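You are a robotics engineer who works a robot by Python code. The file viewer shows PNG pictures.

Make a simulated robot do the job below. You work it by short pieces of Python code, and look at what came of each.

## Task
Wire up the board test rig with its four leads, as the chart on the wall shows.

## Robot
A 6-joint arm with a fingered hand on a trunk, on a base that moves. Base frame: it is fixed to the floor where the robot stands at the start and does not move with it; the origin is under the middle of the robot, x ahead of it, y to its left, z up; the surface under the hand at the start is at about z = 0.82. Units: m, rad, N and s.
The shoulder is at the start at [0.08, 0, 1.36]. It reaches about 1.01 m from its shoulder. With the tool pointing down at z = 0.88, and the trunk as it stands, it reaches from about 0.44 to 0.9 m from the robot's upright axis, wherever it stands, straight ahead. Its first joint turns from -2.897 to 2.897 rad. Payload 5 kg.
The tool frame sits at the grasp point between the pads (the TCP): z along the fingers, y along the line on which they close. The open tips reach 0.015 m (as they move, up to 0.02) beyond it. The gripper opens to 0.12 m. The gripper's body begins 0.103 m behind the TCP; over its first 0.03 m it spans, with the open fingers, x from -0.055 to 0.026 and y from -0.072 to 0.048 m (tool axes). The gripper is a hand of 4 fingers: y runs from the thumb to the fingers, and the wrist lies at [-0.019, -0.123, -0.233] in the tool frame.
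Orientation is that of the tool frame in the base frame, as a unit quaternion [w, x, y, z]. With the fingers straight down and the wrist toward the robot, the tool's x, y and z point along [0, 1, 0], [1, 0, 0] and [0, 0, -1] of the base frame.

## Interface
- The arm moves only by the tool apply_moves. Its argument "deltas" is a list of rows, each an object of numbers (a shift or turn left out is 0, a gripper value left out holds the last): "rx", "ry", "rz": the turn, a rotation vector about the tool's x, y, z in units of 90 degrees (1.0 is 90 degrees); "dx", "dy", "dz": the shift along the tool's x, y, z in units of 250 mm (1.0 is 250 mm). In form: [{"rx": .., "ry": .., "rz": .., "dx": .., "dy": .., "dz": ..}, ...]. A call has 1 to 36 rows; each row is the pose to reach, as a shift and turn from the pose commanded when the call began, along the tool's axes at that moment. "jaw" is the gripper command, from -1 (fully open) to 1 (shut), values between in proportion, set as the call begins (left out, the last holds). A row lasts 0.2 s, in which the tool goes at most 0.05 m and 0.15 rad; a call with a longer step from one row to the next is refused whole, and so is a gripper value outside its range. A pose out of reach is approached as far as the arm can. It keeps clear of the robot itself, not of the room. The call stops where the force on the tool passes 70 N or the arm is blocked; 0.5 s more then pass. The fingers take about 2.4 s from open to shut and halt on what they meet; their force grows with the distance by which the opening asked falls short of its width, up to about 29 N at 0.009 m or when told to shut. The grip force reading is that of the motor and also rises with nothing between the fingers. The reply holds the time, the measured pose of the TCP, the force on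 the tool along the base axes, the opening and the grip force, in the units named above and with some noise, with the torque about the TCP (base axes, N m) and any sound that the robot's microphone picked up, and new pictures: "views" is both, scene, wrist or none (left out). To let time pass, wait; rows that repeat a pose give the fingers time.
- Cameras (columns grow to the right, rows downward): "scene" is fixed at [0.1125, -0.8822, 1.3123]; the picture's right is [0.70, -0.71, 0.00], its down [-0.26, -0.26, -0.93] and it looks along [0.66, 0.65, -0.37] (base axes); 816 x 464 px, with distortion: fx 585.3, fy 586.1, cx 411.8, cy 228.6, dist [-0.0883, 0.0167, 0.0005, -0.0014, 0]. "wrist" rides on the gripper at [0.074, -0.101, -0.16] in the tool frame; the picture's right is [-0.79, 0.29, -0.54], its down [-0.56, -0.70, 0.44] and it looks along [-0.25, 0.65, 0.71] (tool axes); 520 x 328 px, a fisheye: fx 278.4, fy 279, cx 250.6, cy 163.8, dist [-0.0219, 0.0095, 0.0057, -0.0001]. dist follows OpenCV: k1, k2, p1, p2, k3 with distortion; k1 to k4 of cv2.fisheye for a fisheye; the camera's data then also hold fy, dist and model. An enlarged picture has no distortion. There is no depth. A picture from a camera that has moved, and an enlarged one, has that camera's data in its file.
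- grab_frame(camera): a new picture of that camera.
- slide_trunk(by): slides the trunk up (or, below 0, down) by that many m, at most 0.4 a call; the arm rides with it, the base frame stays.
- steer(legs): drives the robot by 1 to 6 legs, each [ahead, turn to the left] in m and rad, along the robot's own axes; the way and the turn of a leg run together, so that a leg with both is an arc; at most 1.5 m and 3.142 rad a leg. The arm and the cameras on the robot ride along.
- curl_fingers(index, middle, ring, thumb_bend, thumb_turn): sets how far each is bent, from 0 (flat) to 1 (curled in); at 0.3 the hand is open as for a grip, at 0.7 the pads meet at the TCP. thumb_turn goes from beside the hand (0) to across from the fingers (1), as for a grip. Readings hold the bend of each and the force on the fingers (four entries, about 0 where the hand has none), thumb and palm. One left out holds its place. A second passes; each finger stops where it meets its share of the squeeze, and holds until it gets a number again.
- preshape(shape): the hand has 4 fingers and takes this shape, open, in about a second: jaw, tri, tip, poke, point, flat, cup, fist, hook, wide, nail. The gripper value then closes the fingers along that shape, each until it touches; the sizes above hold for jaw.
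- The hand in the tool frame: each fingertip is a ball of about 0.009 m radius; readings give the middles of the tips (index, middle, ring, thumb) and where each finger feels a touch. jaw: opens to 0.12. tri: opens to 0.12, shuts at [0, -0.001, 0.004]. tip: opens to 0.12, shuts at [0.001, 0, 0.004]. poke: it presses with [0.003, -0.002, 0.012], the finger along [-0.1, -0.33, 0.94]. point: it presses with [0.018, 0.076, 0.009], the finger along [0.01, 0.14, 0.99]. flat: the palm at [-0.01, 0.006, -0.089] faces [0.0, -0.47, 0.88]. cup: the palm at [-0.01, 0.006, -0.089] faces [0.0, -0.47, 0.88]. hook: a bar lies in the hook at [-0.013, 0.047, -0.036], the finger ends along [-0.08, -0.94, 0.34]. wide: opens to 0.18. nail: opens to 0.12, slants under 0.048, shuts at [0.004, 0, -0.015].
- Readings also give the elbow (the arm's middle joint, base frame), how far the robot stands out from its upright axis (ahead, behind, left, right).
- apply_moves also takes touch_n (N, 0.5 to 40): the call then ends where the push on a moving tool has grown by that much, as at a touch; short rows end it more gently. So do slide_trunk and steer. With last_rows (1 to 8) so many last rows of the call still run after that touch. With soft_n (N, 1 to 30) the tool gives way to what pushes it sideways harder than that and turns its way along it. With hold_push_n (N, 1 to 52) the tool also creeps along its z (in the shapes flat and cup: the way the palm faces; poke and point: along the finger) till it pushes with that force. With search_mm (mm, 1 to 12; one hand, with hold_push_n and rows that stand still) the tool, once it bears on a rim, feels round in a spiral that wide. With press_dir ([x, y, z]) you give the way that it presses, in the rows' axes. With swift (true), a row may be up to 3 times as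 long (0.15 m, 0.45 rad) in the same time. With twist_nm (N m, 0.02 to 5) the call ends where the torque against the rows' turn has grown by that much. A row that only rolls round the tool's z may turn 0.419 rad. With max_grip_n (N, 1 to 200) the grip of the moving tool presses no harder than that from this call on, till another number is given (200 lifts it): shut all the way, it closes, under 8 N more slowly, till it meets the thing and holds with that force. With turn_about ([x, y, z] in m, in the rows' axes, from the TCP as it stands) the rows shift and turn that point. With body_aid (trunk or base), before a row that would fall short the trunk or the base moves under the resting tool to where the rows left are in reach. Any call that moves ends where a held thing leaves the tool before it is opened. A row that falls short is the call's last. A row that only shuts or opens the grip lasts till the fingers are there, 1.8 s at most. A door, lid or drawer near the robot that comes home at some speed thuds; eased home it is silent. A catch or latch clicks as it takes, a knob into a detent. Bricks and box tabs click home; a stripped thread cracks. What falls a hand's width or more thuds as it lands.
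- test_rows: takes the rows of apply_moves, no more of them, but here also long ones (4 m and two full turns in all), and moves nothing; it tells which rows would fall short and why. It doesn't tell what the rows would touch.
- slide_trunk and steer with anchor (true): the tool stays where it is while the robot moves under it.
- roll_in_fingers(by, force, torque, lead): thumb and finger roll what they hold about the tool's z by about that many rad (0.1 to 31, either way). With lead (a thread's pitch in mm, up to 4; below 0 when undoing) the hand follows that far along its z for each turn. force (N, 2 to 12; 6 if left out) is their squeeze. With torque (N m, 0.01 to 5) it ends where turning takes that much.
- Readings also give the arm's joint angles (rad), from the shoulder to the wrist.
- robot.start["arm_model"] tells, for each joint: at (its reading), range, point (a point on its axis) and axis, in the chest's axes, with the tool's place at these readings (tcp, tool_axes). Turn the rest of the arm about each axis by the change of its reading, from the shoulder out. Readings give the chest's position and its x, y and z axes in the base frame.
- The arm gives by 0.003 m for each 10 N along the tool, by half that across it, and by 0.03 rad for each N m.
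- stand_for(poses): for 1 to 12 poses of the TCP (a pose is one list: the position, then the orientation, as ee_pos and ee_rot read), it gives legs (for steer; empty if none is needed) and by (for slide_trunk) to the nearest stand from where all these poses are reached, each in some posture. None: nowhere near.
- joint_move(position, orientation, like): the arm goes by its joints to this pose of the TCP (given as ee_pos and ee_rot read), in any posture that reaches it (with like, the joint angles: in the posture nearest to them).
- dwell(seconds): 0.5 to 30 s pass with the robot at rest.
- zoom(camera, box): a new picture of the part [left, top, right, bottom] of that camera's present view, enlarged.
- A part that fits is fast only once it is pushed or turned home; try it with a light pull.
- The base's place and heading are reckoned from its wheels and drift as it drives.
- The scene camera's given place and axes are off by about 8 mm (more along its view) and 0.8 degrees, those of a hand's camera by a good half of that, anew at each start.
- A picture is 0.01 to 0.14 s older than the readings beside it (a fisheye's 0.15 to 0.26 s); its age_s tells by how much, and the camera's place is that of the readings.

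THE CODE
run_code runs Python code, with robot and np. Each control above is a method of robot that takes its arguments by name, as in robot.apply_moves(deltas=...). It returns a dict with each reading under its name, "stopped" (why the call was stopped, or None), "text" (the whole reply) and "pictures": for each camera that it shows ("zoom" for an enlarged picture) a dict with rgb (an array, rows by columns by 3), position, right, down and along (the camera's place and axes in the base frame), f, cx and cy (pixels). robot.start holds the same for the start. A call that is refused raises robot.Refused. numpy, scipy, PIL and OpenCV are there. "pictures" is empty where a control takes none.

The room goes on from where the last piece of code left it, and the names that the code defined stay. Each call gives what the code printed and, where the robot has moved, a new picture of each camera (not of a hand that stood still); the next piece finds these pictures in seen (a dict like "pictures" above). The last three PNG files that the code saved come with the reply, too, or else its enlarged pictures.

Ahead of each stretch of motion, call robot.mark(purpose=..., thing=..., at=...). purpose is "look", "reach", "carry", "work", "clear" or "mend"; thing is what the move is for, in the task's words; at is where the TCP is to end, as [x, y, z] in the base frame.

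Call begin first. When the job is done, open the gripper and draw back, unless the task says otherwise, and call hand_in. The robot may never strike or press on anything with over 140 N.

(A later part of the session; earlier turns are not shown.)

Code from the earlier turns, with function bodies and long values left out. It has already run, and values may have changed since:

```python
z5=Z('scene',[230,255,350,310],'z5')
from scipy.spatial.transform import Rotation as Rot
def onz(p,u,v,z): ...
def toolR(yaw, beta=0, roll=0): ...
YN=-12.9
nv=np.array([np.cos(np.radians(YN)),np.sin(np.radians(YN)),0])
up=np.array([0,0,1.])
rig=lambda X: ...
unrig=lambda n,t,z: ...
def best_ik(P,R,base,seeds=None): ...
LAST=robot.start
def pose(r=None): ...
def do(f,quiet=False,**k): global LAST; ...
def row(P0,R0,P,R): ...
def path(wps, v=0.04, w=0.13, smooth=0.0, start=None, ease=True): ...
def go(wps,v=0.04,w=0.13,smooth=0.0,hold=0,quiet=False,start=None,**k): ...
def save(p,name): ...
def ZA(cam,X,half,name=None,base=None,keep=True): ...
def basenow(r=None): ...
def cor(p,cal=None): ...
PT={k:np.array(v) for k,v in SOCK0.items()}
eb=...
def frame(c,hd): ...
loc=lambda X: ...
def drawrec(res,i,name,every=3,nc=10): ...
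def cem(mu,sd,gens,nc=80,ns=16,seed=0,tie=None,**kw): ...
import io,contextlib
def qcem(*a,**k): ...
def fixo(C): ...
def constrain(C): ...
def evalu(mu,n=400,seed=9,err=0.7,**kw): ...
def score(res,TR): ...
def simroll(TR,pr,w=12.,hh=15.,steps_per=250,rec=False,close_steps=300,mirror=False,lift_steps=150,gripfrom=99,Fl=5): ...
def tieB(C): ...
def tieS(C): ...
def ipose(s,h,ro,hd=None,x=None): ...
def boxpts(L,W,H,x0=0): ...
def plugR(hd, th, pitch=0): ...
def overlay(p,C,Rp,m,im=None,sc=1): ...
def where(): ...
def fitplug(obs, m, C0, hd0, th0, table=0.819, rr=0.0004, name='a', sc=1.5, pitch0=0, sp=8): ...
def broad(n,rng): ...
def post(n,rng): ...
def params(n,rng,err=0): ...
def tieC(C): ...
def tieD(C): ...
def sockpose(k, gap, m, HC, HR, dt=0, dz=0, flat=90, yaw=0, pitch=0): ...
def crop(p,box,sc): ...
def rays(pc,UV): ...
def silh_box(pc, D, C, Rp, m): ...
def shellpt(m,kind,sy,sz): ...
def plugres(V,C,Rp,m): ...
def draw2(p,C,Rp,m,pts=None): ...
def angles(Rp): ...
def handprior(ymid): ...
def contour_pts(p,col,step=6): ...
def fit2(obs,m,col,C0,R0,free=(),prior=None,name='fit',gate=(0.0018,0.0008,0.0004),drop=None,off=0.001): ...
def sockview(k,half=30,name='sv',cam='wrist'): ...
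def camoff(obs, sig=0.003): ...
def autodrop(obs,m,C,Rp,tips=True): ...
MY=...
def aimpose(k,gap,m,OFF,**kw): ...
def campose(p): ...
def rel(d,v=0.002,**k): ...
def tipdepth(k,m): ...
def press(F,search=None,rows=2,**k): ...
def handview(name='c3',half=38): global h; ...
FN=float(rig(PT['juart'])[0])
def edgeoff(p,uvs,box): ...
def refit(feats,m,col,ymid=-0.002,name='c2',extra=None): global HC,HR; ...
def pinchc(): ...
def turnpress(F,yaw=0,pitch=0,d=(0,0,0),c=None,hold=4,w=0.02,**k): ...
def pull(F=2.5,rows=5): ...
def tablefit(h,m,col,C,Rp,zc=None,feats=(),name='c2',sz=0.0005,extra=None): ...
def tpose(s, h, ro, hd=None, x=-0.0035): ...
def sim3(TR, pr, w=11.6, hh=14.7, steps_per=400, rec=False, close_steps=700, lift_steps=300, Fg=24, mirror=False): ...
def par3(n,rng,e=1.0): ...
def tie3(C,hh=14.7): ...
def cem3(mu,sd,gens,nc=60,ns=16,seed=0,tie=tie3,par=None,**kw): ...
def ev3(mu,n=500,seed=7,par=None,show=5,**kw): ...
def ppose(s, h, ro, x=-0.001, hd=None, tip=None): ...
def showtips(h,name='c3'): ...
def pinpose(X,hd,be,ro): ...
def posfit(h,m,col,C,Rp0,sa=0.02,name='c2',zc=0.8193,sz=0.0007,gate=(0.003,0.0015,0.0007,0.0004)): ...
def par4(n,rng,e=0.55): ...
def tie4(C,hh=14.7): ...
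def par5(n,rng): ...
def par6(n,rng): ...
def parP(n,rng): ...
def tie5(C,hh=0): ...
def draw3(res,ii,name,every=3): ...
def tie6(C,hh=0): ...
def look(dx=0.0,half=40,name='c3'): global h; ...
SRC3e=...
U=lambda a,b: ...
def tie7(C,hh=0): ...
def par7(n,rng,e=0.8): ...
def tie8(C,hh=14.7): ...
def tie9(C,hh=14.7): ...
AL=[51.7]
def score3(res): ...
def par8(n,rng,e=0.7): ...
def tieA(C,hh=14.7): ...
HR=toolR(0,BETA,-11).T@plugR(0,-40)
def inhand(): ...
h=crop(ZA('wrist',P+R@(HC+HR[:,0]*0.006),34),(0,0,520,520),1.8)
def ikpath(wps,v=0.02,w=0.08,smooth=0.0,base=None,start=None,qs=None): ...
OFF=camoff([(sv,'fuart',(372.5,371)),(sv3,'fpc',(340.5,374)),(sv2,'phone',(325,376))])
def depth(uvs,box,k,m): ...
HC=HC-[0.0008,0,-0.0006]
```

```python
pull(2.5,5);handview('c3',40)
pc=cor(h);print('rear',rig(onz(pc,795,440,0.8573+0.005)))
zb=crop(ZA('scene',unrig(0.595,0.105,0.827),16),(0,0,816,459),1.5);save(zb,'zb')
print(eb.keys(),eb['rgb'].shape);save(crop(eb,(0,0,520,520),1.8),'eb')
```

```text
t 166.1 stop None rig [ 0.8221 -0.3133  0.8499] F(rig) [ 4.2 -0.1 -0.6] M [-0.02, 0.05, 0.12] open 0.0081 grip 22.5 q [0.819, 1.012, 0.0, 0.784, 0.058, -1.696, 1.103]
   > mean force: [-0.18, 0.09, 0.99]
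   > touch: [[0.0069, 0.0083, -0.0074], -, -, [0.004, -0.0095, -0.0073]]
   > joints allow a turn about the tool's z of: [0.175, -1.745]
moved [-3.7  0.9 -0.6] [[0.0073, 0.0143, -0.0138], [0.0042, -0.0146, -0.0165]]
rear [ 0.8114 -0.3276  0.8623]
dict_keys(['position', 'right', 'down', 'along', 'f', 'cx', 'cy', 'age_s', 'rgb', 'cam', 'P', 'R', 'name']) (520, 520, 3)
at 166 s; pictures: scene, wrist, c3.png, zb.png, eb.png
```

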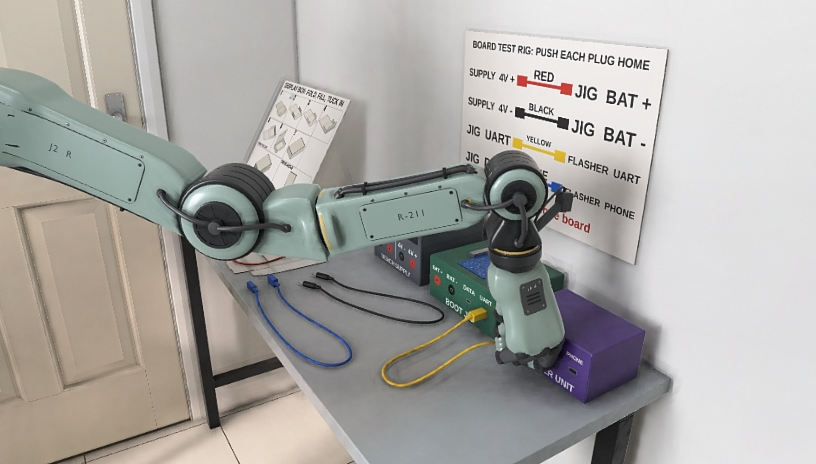

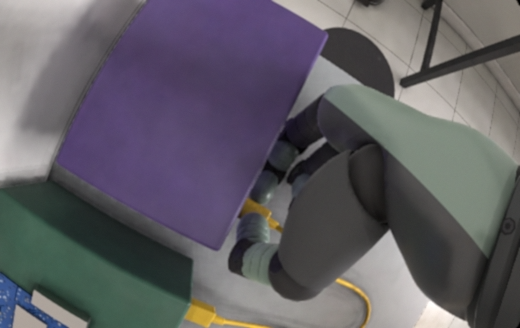

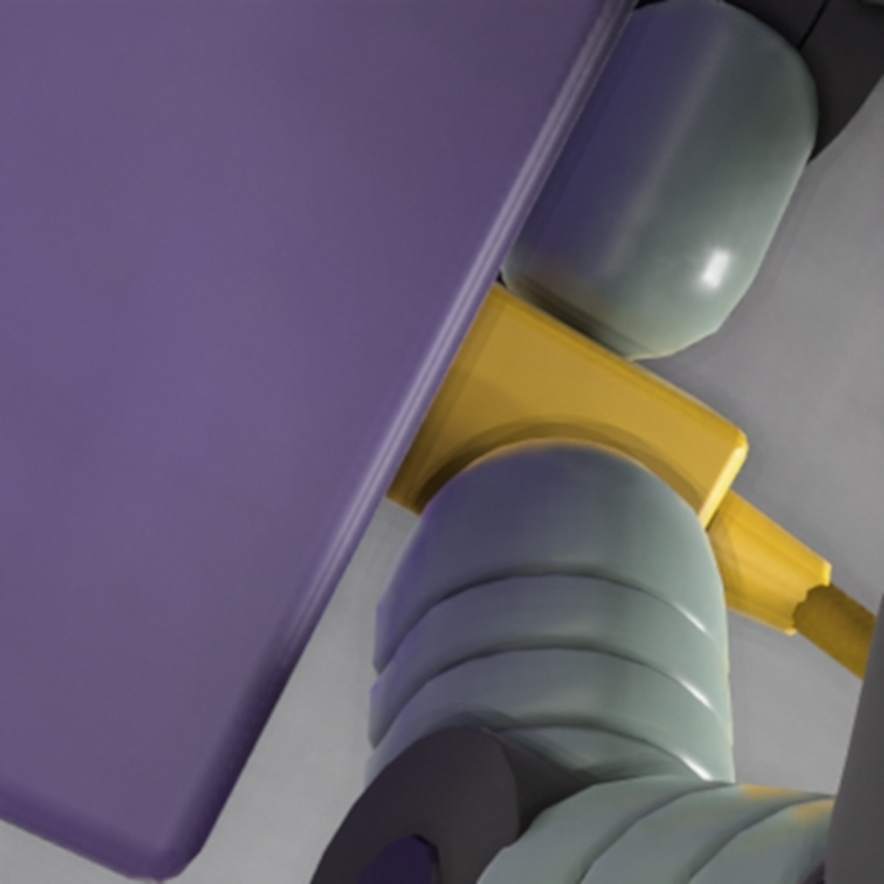

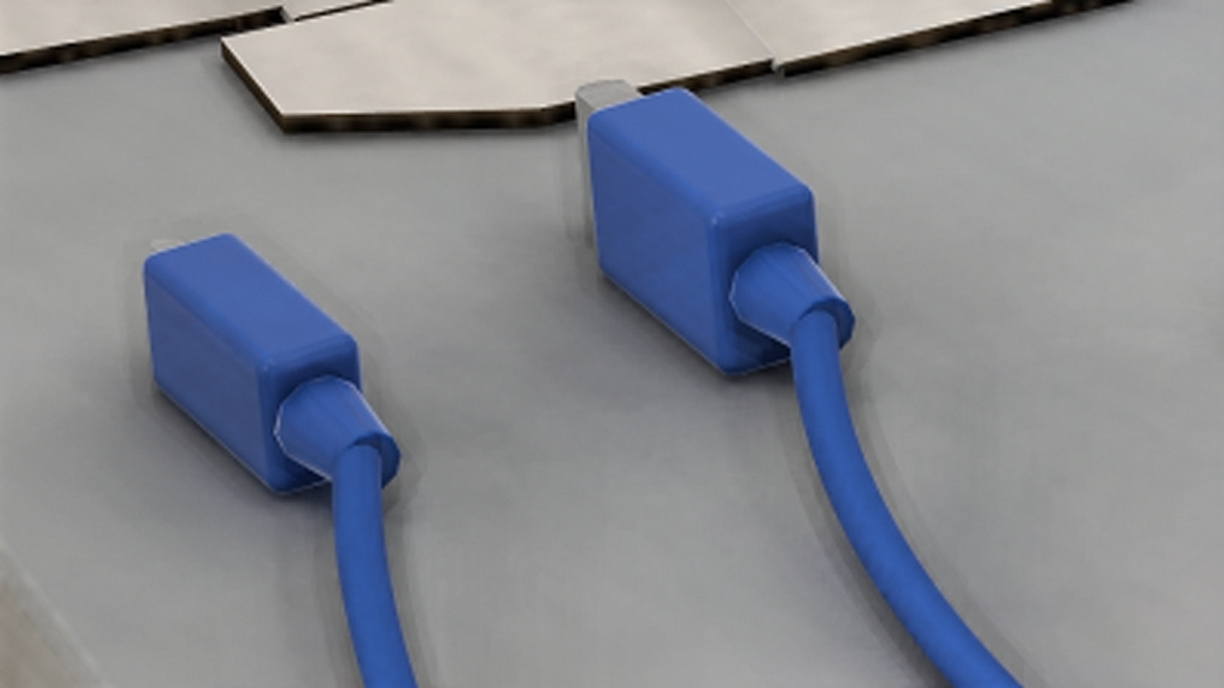

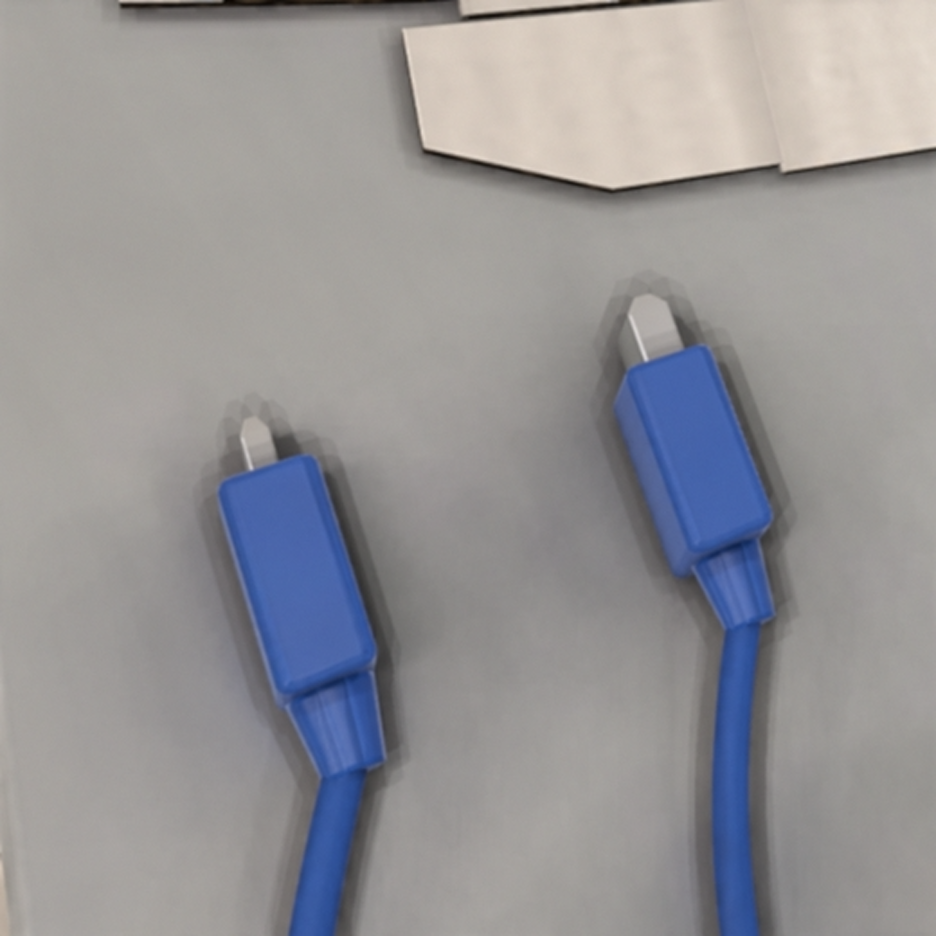

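```python
print('rear y2',rig(onz(pc,748,445,0.8573+0.005)),edgeoff(h,[(640,5),(200,850)],'fl'))
eb2=crop(eb,(0,0,520,520),1.8)
MA=dict(L=0.026,W=0.016,H=0.010,r=0.001,sW=0.012,sH=0.0045,sS=0.009,sL=0.011,cW=0.0005,cH=0.0013)
MC=dict(L=0.025,W=0.0125,H=0.009,r=0.001,sW=0.0086,sH=0.003,sS=0.005,sL=0.007,cW=0.0005,cH=0.0009)
A0=onz(cor(zb),700,240,0.827);C0_=onz(cor(zb),250,365,0.8255);print(rig(A0),rig(C0_))
CA,RA,x=fitplug([(zb,[((1,1,-1),(588,120)),((1,1,1),(688,90)),((-1,1,1),(812,192)),((-1,1,-1),(716,217)),((-1,-1,-1),(728,374)),((1,-1,-1),(601,270))])],MA,A0,81,0,name='a',sc=1)
CC,RC,x=fitplug([(zb,[((1,1,-1),(144,262)),((1,1,1),(232,234)),((-1,1,1),(356,340)),((-1,1,-1),(266,368)),((-1,-1,-1),(280,492)),((1,-1,-1),(154,385))])],MC,C0_,81,0,name='a',sc=1)
pri=lambda C,Rp,m:[(C[2]-m['W']/2-0.8193)/0.0004,Rp[2,0]/0.01,Rp[2,2]/0.01]
CA,RA,MA=fit2([(zb,[]),(eb2,[])],MA,'blue',CA,RA,free=('L','W','H'),prior=pri,name='fa',gate=(0.002,0.001,0.0005),off=0.0015);print(rig(CA),angles(RA))
CC,RC,MC=fit2([(zb,[]),(eb2,[])],MC,'blue',CC,RC,free=('L','W','H'),prior=pri,name='fc',gate=(0.002,0.001,0.0005),off=0.0015);print(rig(CC),angles(RC))
```

```text
rear y2 [ 0.814  -0.3259  0.8623] -0.0010792615301310482
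[0.6152 0.0984 0.827 ] [0.5756 0.0987 0.8255]
loc [-293.6  356.6    6.6] hd 82.1 th -0.7 pitch -0.7 rms 0.62
loc [-331.8  344.4    5.1] hd 83.7 th 0.4 pitch 0.6 rms 0.23
rms 0.35 sd mm [0.5 0.8 0.4] deg [0.4 0.2 0.3] {'L': 25.53, 'W': 15.56, 'H': 9.5} off [-0.001  -0.0012  0.0001]
[0.616  0.0994 0.8273] yaw(rig) 95.4 pitch 0.1 left side up 89.8
rms 0.48 sd mm [0.5 0.9 0.5] deg [0.5 0.2 0.4] {'L': 25.96, 'W': 12.48, 'H': 8.48} off [-0.0012 -0.0016  0.0024]
[0.5759 0.0981 0.8258] yaw(rig) 95.3 pitch 0.1 left side up 89.7
at 166 s; pictures: a.png
```

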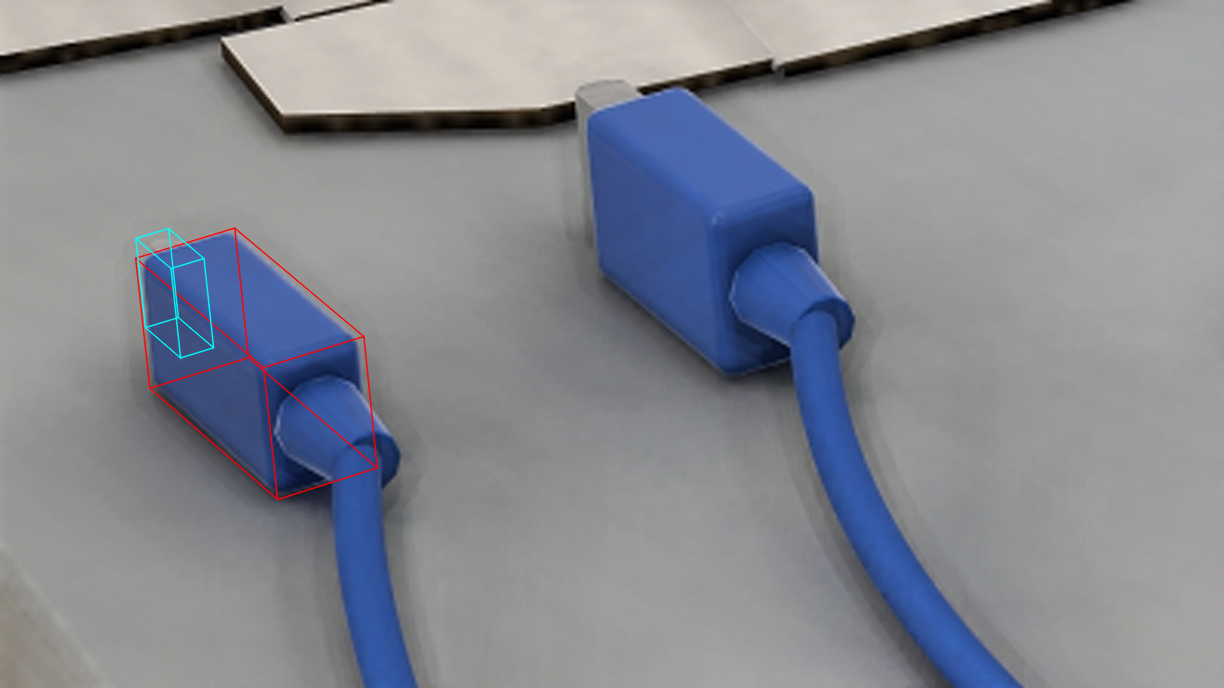

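```python
SRC3f=SRC3e.replace("-0.4*vx)","-pr['dm']*vx)").replace("-0.4*vy)","-pr['dm']*vy)").replace("-0.4*I*om)","-pr['dm']*I*om)").replace("RB=np.array([11.5,.5,9.5,.5] if mirror else [9.5,.5,11.5,.5]","RB=np.array([11,.5,8.5,.5] if mirror else [8.5,.5,11,.5]")
exec(SRC3f)
def par9(n,rng,e=0.6):
    U=lambda a,b:rng.uniform(a,b,n);p=par7(n,rng,e)
    p.update(mt=U(0.22,0.55),mn=U(0.08,0.7),bt=U(8.3,9.9),dm=np.exp(U(np.log(0.4),np.log(5))),kz=U(4,14),dz=U(0.6,2.4),tau=U(6,14),ai=U(6.6,7.6));return p
N=9000;rng=np.random.default_rng(21);pr=par9(N,rng,0.5)
TE4=np.array([[2.7,23,12.8,13.7],[5,23.6,12.8,13.7],[5,20.6,12.8,13.7],[10.3,20.6,12.8,13.7],[14,18.2,12.5,13.7],[14,18.2,12.5,13.7]])
TE5=np.array([[8.2,24.2,14,13.6],[8.2,21.6,14,13.6],[11.6,20.3,12.6,13.6],[18.0,17.2,11,13.6],[18.0,17.2,11,13.6]])
r4=sim3(np.repeat(TE4[None],N,0),pr,steps_per=260,close_steps=0,lift_steps=0)
p5=dict(pr,es=rng.normal(0,0.5,N),eh=rng.normal(0,0.35,N));r5=sim3(np.repeat(TE5[None],N,0),p5,steps_per=280,close_steps=0,lift_steps=0)
D4=14+pr['es']-r4['x'];D5=18+p5['es']-r5['x']
s4=(abs(r4['th']-39)<7)&(D4>11.8);s5=(abs(r5['th']-41)<7)&(D5>11.8);print(s4.mean(),s5.mean(),(s4&s5).sum())
sel=s4&s5;print({k:(np.percentile(v[sel],[10,50,90]).round(2)) for k,v in pr.items()})
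POST9={k:v[sel] for k,v in pr.items()}
```

```text
0.043111111111111114 0.23577777777777778 257
{'mp': array([0.88, 1.09, 1.33]), 'mn': array([0.1 , 0.2 , 0.47]), 'mt': array([0.23, 0.27, 0.36]), 'tau': array([ 7.46, 11.16, 13.42]), 'tau0': array([-1.49,  0.25,  1.65]), 'kx': array([0., 0., 0.]), 'g': array([0.37, 0.48, 0.57]), 'kz': array([ 5.76,  9.71, 13.32]), 'ri': array([7.98, 8.26, 8.54]), 'rt': array([9.26, 9.47, 9.73]), 'ai': array([6.64, 6.83, 7.34]), 'bi': array([6.65, 6.87, 7.11]), 'at': array([7.06, 7.3 , 7.69]), 'bt': array([8.6 , 9.31, 9.77]), 'si': array([82.82, 85.79, 89.09]), 'st': array([79.19, 83.33, 85.34]), 'dz': array([0.73, 1.31, 2.07]), 'sh': array([0.32, 0.39, 0.48]), 'es': array([-0.38,  0.26,  0.82]), 'eh': array([-0.33,  0.08,  0.52]), 'dm': array([0.52, 1.17, 3.  ])}
at 166 s; pictures: none, as the robot has not moved
```

```python
def parS(vol,e=0.5):
    def f(n,rng):
        i=rng.integers(0,len(POST9['mp']),n);p={k:v[i].copy() for k,v in POST9.items()}
        p['es']=rng.normal(0,e,n);p['eh']=rng.normal(0,0.35,n);p['mt']=p['mt']*rng.uniform(0.95,1.3,n);k=rng.uniform(vol,1,n);p['g']=p['g']*k;p['tau']=p['tau']/k;return p
    return f
K3=dict(steps_per=260,close_steps=300,lift_steps=170,Fg=14)
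def score3(res):
    ph=res['phi'];ok=(ph>AL[0]-8)&(ph<100)&res['held']&(res['peak']<34)
    return ok*1.0+0.3*np.exp(-((ph-AL[0]-5)/30)**2)*res['held']-0.04*np.maximum(res['peak']-24,0).clip(max=40)-0.01*np.maximum(res['tab']-8,0).clip(max=40),ok
AL[0]=55.8;KC=dict(K3,w=8.5,hh=12.5)
T=np.array([[6,22,12,10],[6,19.3,12,10],[9.3,18.2,11,10],[15,15,9,10]],float)
f=io.StringIO()
with contextlib.redirect_stdout(f): muCC,sdCC=cem3(T,np.tile([1.2,0.7,1.8,1.0],(4,1)),14,nc=66,ns=24,seed=2,tie=tieA,par=parS(0.6),**KC)
print(muCC.round(1),sdCC.round(1));res,ok,pr=ev3(muCC,n=400,par=parS(0.6),show=0,**KC);draw3(res,list(np.where(ok)[0][:3])+list(np.where(~ok)[0][:2]),'a',1)
AL[0]=58.6;KA=dict(K3,w=9.5,hh=15.6)
T=np.array([[6.5,25,14,13],[6.5,22.4,14,13],[10.5,21.2,12.6,13],[18,17.5,11,13]],float)
with contextlib.redirect_stdout(f): muAA,sdAA=cem3(T,np.tile([1.2,0.7,1.8,1.0],(4,1)),14,nc=66,ns=24,seed=2,tie=tieA,par=parS(0.85),**KA)
print(muAA.round(1),sdAA.round(1));res,ok,pr=ev3(muAA,n=400,par=parS(0.85),show=0,**KA);draw3(res,list(np.where(ok)[0][:3])+list(np.where(~ok)[0][:2]),'b',1)
```

```text
[[ 5.2 22.  11.1 10.2]
 [ 5.2 19.8 11.1 10.2]
 [ 9.3 18.3 11.8 10.2]
 [14.7 14.2  8.9 10.2]] [[0.6 0.  0.8 0.2]
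 [0.6 0.5 0.8 0.2]
 [0.4 0.4 0.6 0.2]
 [0.4 0.3 0.6 0.2]]
ok 0.88 held 0.9475 [  4   8   1   0  24 193  52  68  29   0] peak [20.4455 26.4472] tab [ 3.8492 13.6115]
{'mp': 0.04, 'mn': 0.13, 'mt': 0.06, 'tau': -0.0, 'tau0': 0.07, 'kx': 0.06, 'g': -0.05, 'kz': 0.07, 'ri': 0.01, 'rt': 0.01, 'ai': -0.13, 'bi': -0.1, 'at': -0.08, 'bt': 0.2, 'si': 0.01, 'st': 0.04, 'dz': 0.05, 'sh': 0.09, 'es': -0.04, 'eh': -0.06, 'dm': -0.04}
[[ 5.  25.1 12.6 13.5]
 [ 5.  22.2 12.6 13.5]
 [10.3 21.8 13.5 13.5]
 [16.6 15.9 10.5 13.5]] [[0.4 0.  1.3 0.2]
 [0.4 0.4 1.3 0.2]
 [0.5 0.3 0.5 0.2]
 [0.4 0.3 0.4 0.2]]
ok 0.8975 held 0.955 [  3  12   1   0   3 176  94  62  31   0] peak [22.0194 28.7792] tab [ 6.7673 16.4436]
{'mp': -0.01, 'mn': 0.22, 'mt': 0.1, 'tau': 0.05, 'tau0': -0.13, 'kx': 0.04, 'g': -0.04, 'kz': -0.02, 'ri': 0.03, 'rt': 0.01, 'ai': -0.18, 'bi': -0.02, 'at': -0.07, 'bt': 0.18, 'si': 0.05, 'st': -0.06, 'dz': -0.03, 'sh': 0.12, 'es': 0.0, 'eh': -0.12, 'dm': -0.06}
at 166 s; pictures: a.png, b.png
```

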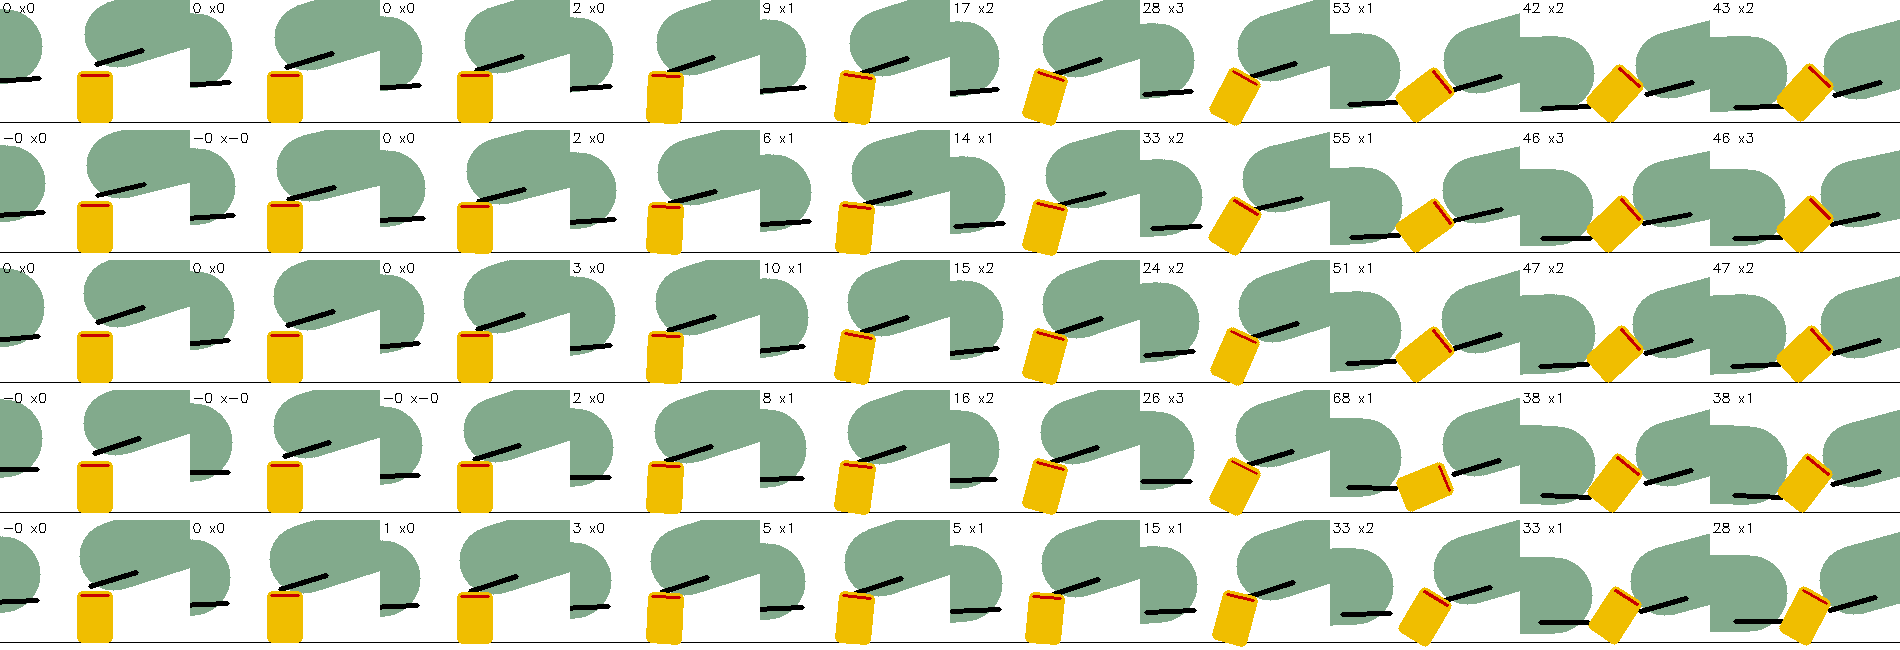

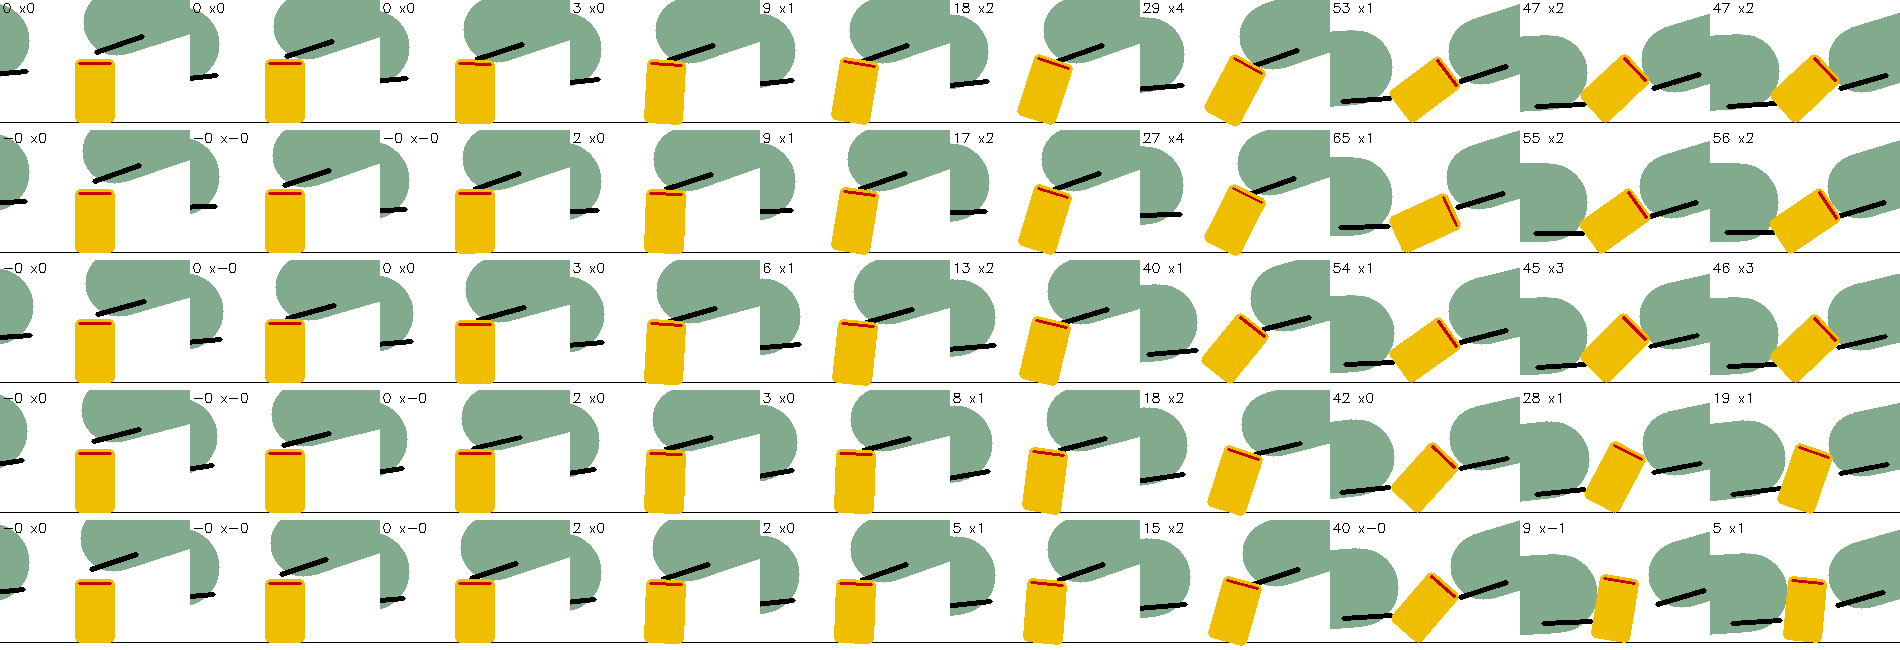

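```python
PS={'C':pinpose(unrig(0.578,0.098,0.838),82.4,7,-11),'A':pinpose(unrig(0.62,0.099,0.838),82.4,7,-13),'sup34':pinpose(unrig(0.87,-0.05,0.955),YN,7,34),'sup0':pinpose(unrig(0.87,-0.05,0.955),YN,7,-3),
'phone':pinpose(PT['phone']-nv*0.012,YN-3,7,32),'data':pinpose(PT['data']-nv*0.012+up*0.01,YN-8,7,-6),'batp':pinpose(PT['batp']-nv*0.012,YN-8,10,-10),'s4m':pinpose(PT['s4m']-nv*0.012,YN-8,14,-10),'s4p':pinpose(PT['s4p']-nv*0.012,YN-8,14,0),
'k1':pinpose(unrig(0.668,0.052,0.83),108,7,0),'r1':pinpose(unrig(0.728,0.194,0.832),YN,7,0),'r2b':pinpose(unrig(0.77,0.255,0.832),YN-25,7,0)}
for cz in (1.30,1.33,1.35):
    out=[]
    for k,(P_,R_) in PS.items():
        q,e=best_ik(P_,R_,(0.106,0,0,cz));out.append('%s %s e%.2f w%.2f'%(k,'OK' if e<1e-3 else 'NO%.0f'%(e*1000),q[3],q[5]))
    print(cz,' | '.join(out))
zs=ZA('scene',unrig(0.88,-0.04,0.92),45);save(zs,'s')
print(z5.keys());save(z5,'z5')
```

```text
1.3 C OK e2.35 w-1.24 | A OK e2.26 w-1.20 | sup34 OK e1.23 w-1.99 | sup0 OK e1.23 w-1.87 | phone NO24 e0.21 w-1.24 | data OK e1.18 w-1.69 | batp OK e1.21 w-1.73 | s4m OK e1.19 w-1.81 | s4p OK e1.33 w-1.80 | k1 OK e1.94 w-1.66 | r1 NO14 e1.39 w-2.01 | r2b NO1 e0.61 w-2.01
1.33 C OK e2.27 w-1.14 | A OK e2.19 w-1.11 | sup34 OK e1.20 w-1.93 | sup0 OK e1.20 w-1.82 | phone NO30 e0.21 w-1.19 | data OK e1.11 w-1.63 | batp OK e1.14 w-1.68 | s4m OK e1.12 w-1.76 | s4p OK e1.27 w-1.74 | k1 OK e1.88 w-1.58 | r1 OK e1.34 w-1.99 | r2b OK e0.46 w-1.90
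1.35 C OK e2.22 w-1.08 | A OK e2.14 w-1.05 | sup34 OK e1.18 w-1.88 | sup0 OK e1.16 w-1.78 | phone NO35 e0.21 w-1.16 | data OK e1.06 w-1.59 | batp OK e1.08 w-1.64 | s4m OK e1.06 w-1.72 | s4p OK e1.22 w-1.70 | k1 OK e1.83 w-1.53 | r1 OK e1.29 w-1.95 | r2b NO1 e0.21 w-1.75
dict_keys(['position', 'right', 'down', 'along', 'f', 'cx', 'cy', 'age_s', 'rgb', 'cam'])
at 166 s; pictures: s.png, z5.png
```

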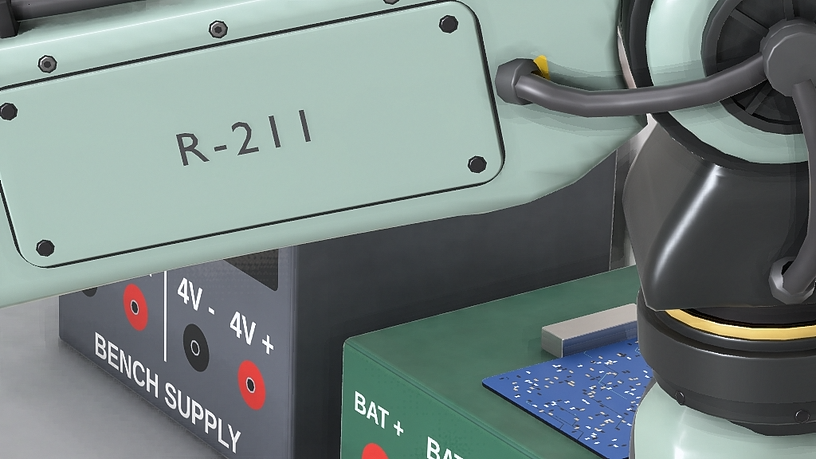

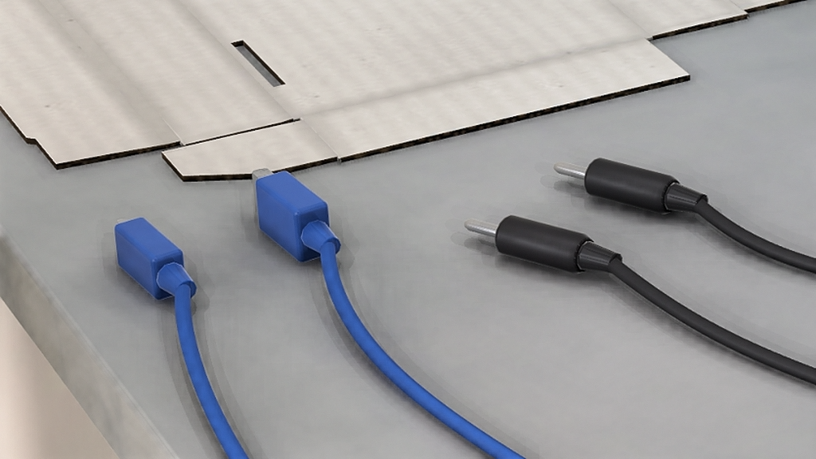

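```python
P,R=pose();w1=(P-R[:,2]*0.03-nv*0.012+up*0.008,R)
robot.mark(purpose='clear',thing='yellow lead plug in FLASHER UART',at=[float(x) for x in w1[0]+up*0.08])
do(robot.apply_moves,deltas=[{}]*2,jaw=0.62,quiet=True)
go([w1],v=0.014,quiet=True)
do(robot.slide_trunk,by=0.08);print(basenow())
OFF=unrig(0.0005,-0.001,0.0005)
c0,ax,lf=frame(CC-OFF,YN+95.3);IT2=np.array([0.0043,0.0133,-0.0143])
hv=ppose(5.2,45,11);P,R=pose()
mid=(unrig(0.67,-0.08,0.93),toolR(YN+50,7,8))
ikpath([mid,(hv[0]+up*0.02,hv[1]),hv,ppose(14.7,14,9)])
pl=path([mid,(hv[0]+up*0.02,hv[1]),hv],0.04,0.13,1.5);print(len(pl),robot.test_rows(deltas=[row(P,R,p_,R_) for p_,R_ in pl])['text'])
s=ZA('scene',(PT['juart']+PT['fuart'])/2-nv*0.02,45);save(s,'s')
```

```text
t 171.2 stop None rig [ 0.8039 -0.3324  0.9612] F(rig) [-0.5 -0.3 -0.5] M [0.06, -0.03, 0.01] open 0.0236 grip 0.1 q [0.853, 1.014, 0.0, 0.873, 0.061, -1.791, 1.079]
(0.1064, -0.0004, np.float64(0.0019999973333397333), 1.3314)
rows 30 maxerr 0.0000 qmin [ 0.26 -0.32  0.    0.94 -0.12 -1.96 -0.09] qmax [ 0.84  0.98  0.    2.4   0.21 -1.17  1.06] maxstep 0.13 elbow low z,n [0.923 0.187]
17 would fall short: row 16, 17 (row 16: the arm would meet the robot's body; short by 0.011 m and 0.052 rad; the last pose is in reach with the trunk moved by -0.05 m; with body_aid the robot looks for a place from which the rows are in reach)
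fingertips at the last pose, as now bent (base frame): [[0.594, -0.034, 0.868], [0.559, -0.049, 0.901], [0.551, -0.072, 0.907], [0.553, -0.03, 0.86]]
at 171 s; pictures: scene, wrist, s.png
```

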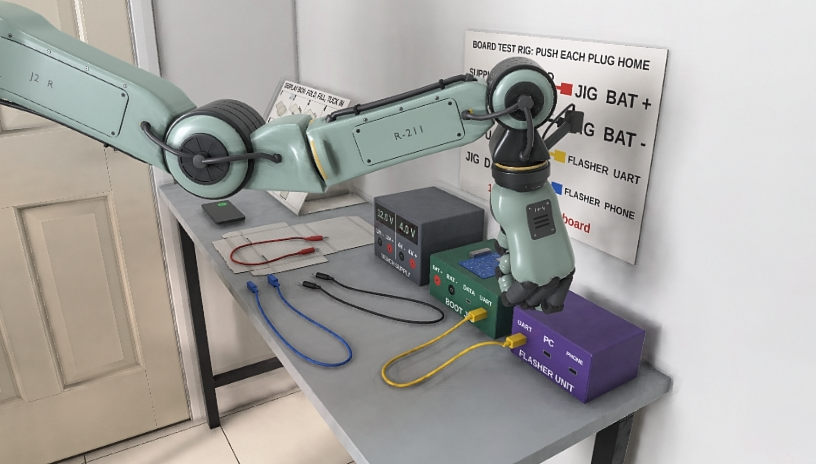

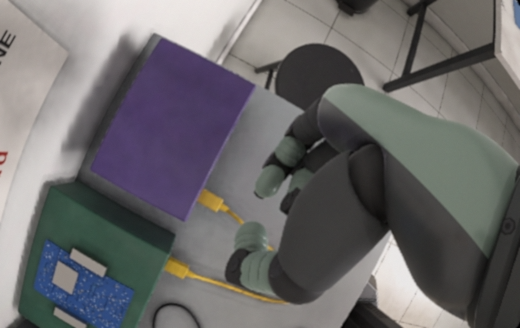

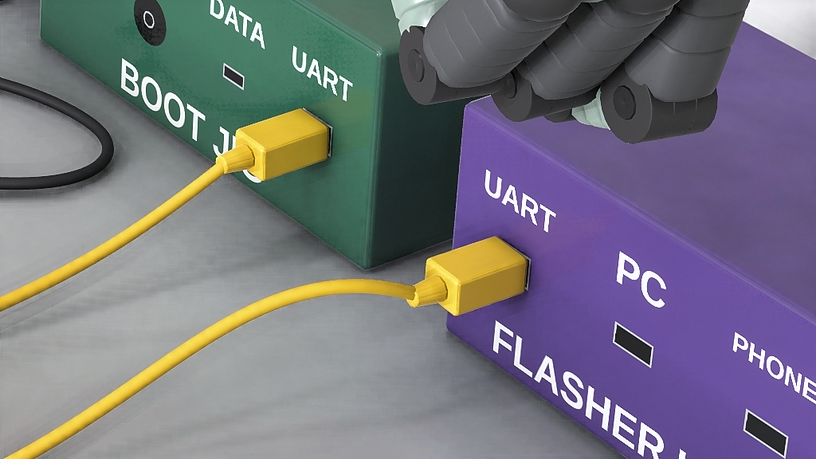

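```python
def testpose(wps,dx=0,dz=0):
    P,R=pose();sh=np.array([-dx,0,-dz]);pl=path([(p_+sh,R_) for p_,R_ in wps],0.1,0.3)
    t=robot.test_rows(deltas=[row(P,R,p_,R_) for p_,R_ in pl])['text'].split('\n')[0];return len(pl),t[:170]
for dx,dz in [(0,-0.05),(0,-0.08),(0,-0.12),(-0.03,0),(-0.05,0),(-0.08,0)]:
    print(dx,dz,testpose([mid,(hv[0]+up*0.02,hv[1]),ppose(5.2,19,11.5)],dx,dz),testpose([mid,(hv[0]+up*0.02,hv[1]),ppose(14.7,13,9)],dx,dz)[1][:60],best_ik(*ppose(5.2,19,11.5),(0.106+dx,0,0,1.331+dz))[0].round(2))
```

```text
0 -0.05 (9, 'would fall short: row 4, 9 (row 4: joint 5 at its end (1 is at the shoulder); short by 0.076 m and 0.279 rad; the last pose is in reach with the trunk moved by -0.05 m; w') would fall short: row 4 (row 4: joint 5 at its end (1 is at  [ 0.27 -0.3   0.    2.41  0.21 -1.28 -0.08]
0 -0.08 (9, 'would fall short: row 3, 4, 5, 6 (row 3: joint 5 at its end (1 is at the shoulder); short by 0.056 m and 0.209 rad; another posture of the arm reaches the last pose; with') would fall short: row 3, 4, 5, 6 (row 3: joint 5 at its end  [ 0.27 -0.26  0.    2.47  0.2  -1.39 -0.05]
0 -0.12 (9, 'would fall short: row 3, 4, 5, 6, 7, 8, 9 (row 3: joint 5 at its end (1 is at the shoulder); short by 0.08 m and 0.279 rad; another posture of the arm reaches the last po') would fall short: row 3, 4, 5, 6, 7, 8 (row 3: joint 5 at it [ 0.27 -0.18  0.    2.55  0.2  -1.54 -0.02]
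-0.03 0 (9, 'every row is in reach') every row is in reach [ 0.24 -0.27  0.    2.23  0.19 -1.13 -0.08]
-0.05 0 (9, 'every row is in reach') every row is in reach [ 0.22 -0.22  0.    2.19  0.18 -1.13 -0.06]
-0.08 0 (9, 'every row is in reach') every row is in reach [ 0.2  -0.15  0.    2.12  0.16 -1.14 -0.04]
at 171 s; pictures: scene, wrist
```

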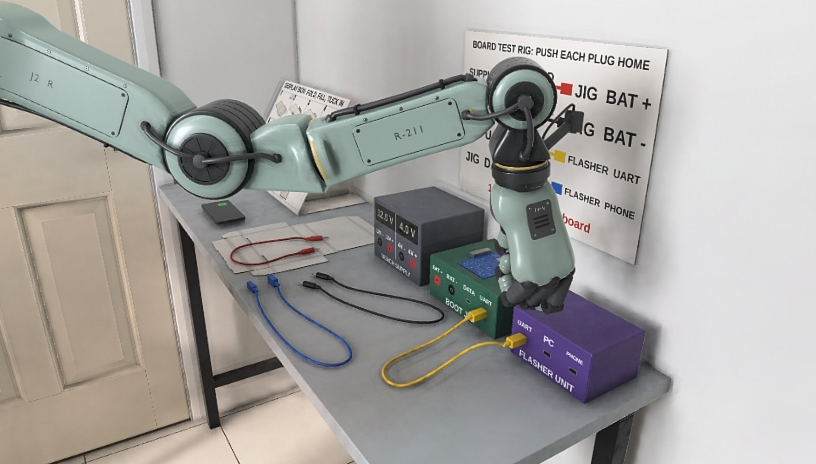

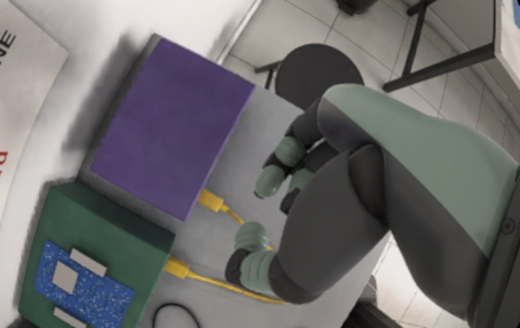

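```python
robot.mark(purpose='reach',thing='small plug of the blue lead',at=[float(x) for x in ppose(5.2,21,11)[0]])
do(robot.steer,legs=[[-0.04,0]],quiet=True);print(basenow())
hv=ppose(5.2,36,11.1)
mid=(unrig(0.66,-0.08,0.925),toolR(YN+50,7,8));wps=[mid,(hv[0]+up*0.03,hv[1]),hv]
e,Q=ikpath(wps+[ppose(14.7,14,9)]);print(testpose(wps+[ppose(5.2,19,11.5)]))
if e<1e-3:
    go(wps,v=0.035,w=0.12,smooth=1.2,jaw=0.869);print(LAST['fingertips'])
    h=crop(ZA('wrist',CC-OFF+up*0.004,42),(0,0,520,520),1.7);showtips(h)
    s=ZA('scene',pinchc()+up*0.015,42);save(s,'s')
```

```text
(0.069, -0.0005, np.float64(0.002399995392015925), 1.3316)
rows 30 maxerr 0.0000 qmin [ 0.22 -0.23  0.    0.95 -0.14 -1.93 -0.06] qmax [ 0.85  0.98  0.    2.32  0.18 -1.18  1.06] maxstep 0.12 elbow low z,n [0.923 0.141]
(9, 'every row is in reach')
t 176.8 stop None rig [0.5702 0.0958 0.8418] F(rig) [-0.9 -0.2 -0.7] M [0.02, -0.03, 0.03] open 0.0078 grip 0.1 q [0.225, -0.227, 0.0, 2.255, 0.176, -1.199, -0.054]
   > joints allow a turn about the tool's z of: [1.396, -1.571]
[[0.0052, 0.013, -0.0145], [-0.0114, -0.0038, -0.0552], [-0.033, -0.009, -0.0657], [0.0034, -0.0139, -0.016]]
tip x,s,h [ 0.1 -6.3 37.7]
tip x,s,h [-1.8 20.3 33.9]
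at 177 s; pictures: scene, wrist, c3.png, s.png
```

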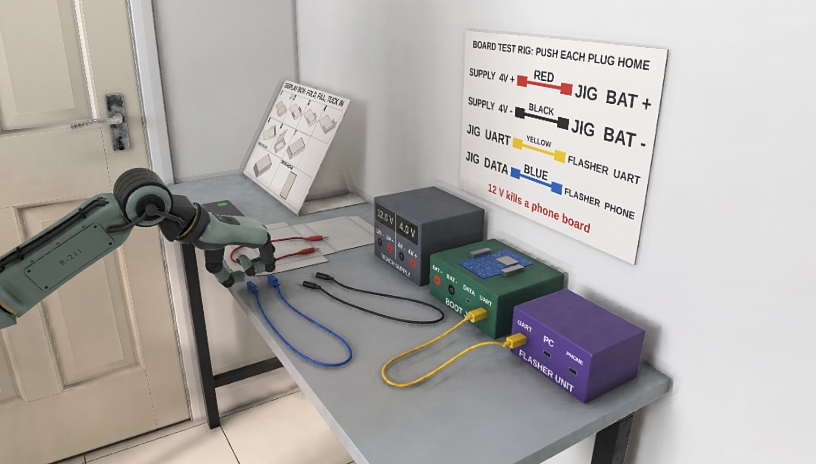

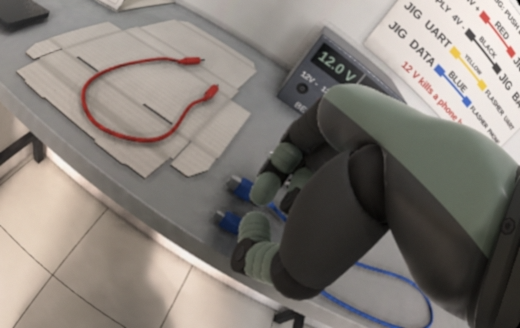

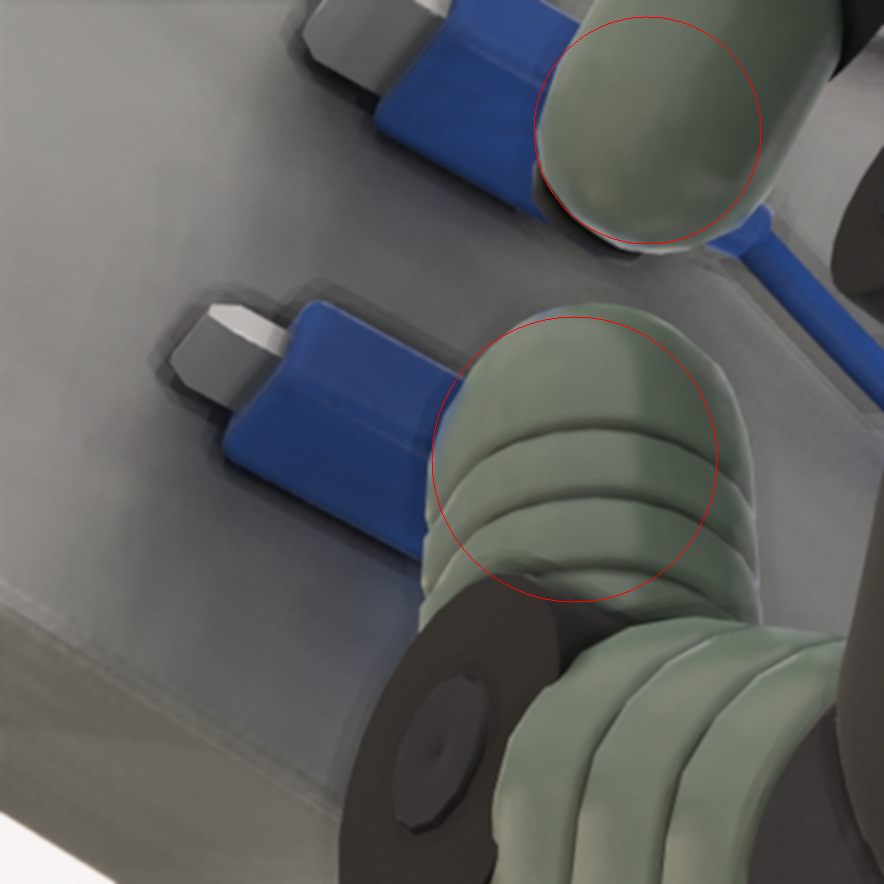

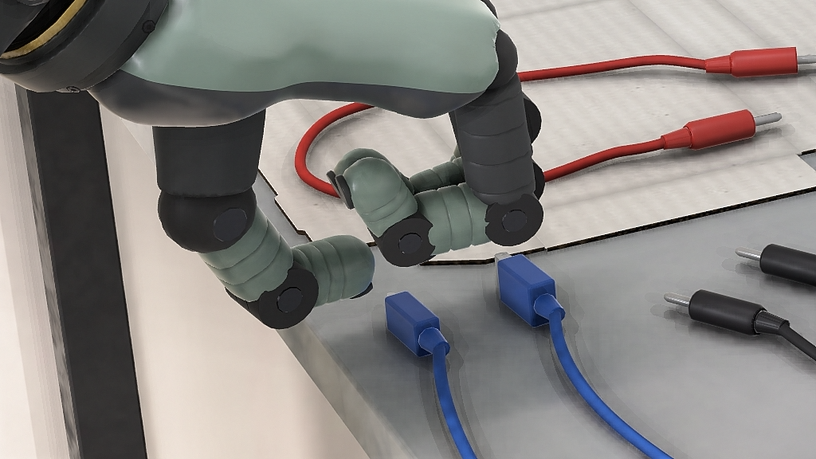

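```python
hC=crop(ZA('wrist',CC-OFF+ax*0.009,26),(0,0,520,520),1.7);hC_=hC
dr=autodrop([(h,[])],MC,CC-OFF,RC)
low=lambda C,Rp,m:(C+boxpts(m['L'],m['W']-0.0006,m['H']-0.0006)@Rp.T)[:,2].min()
C,Rp,_=fit2([(h,[])],MC,'blue',CC-OFF,RC,name='c2',gate=(0.003,0.0015,0.0007,0.0004),prior=lambda C,Rp,m:[(low(C,Rp,m)-0.8198)/0.0007]+list(Rot.from_matrix(RC.T@Rp).as_rotvec()/0.015),drop=lambda i,u,v:v<290 or u>418 or (u<290 and 320<v<415))
print(rig(C),(loc(C)*1000).round(1),angles(Rp));save(draw2(hC,C,Rp,MC),'c3');save(hC,'c4')
```

```text
rms 0.44 sd mm [1.3 0.6 1.6] deg [1.8 0.6 0.7] {} off []
[0.5733 0.0984 0.8247] [-0.5  2.2  4.7] yaw(rig) 95.7 pitch 0.0 left side up 88.3
at 177 s; pictures: c2.png, c3.png, c4.png
```

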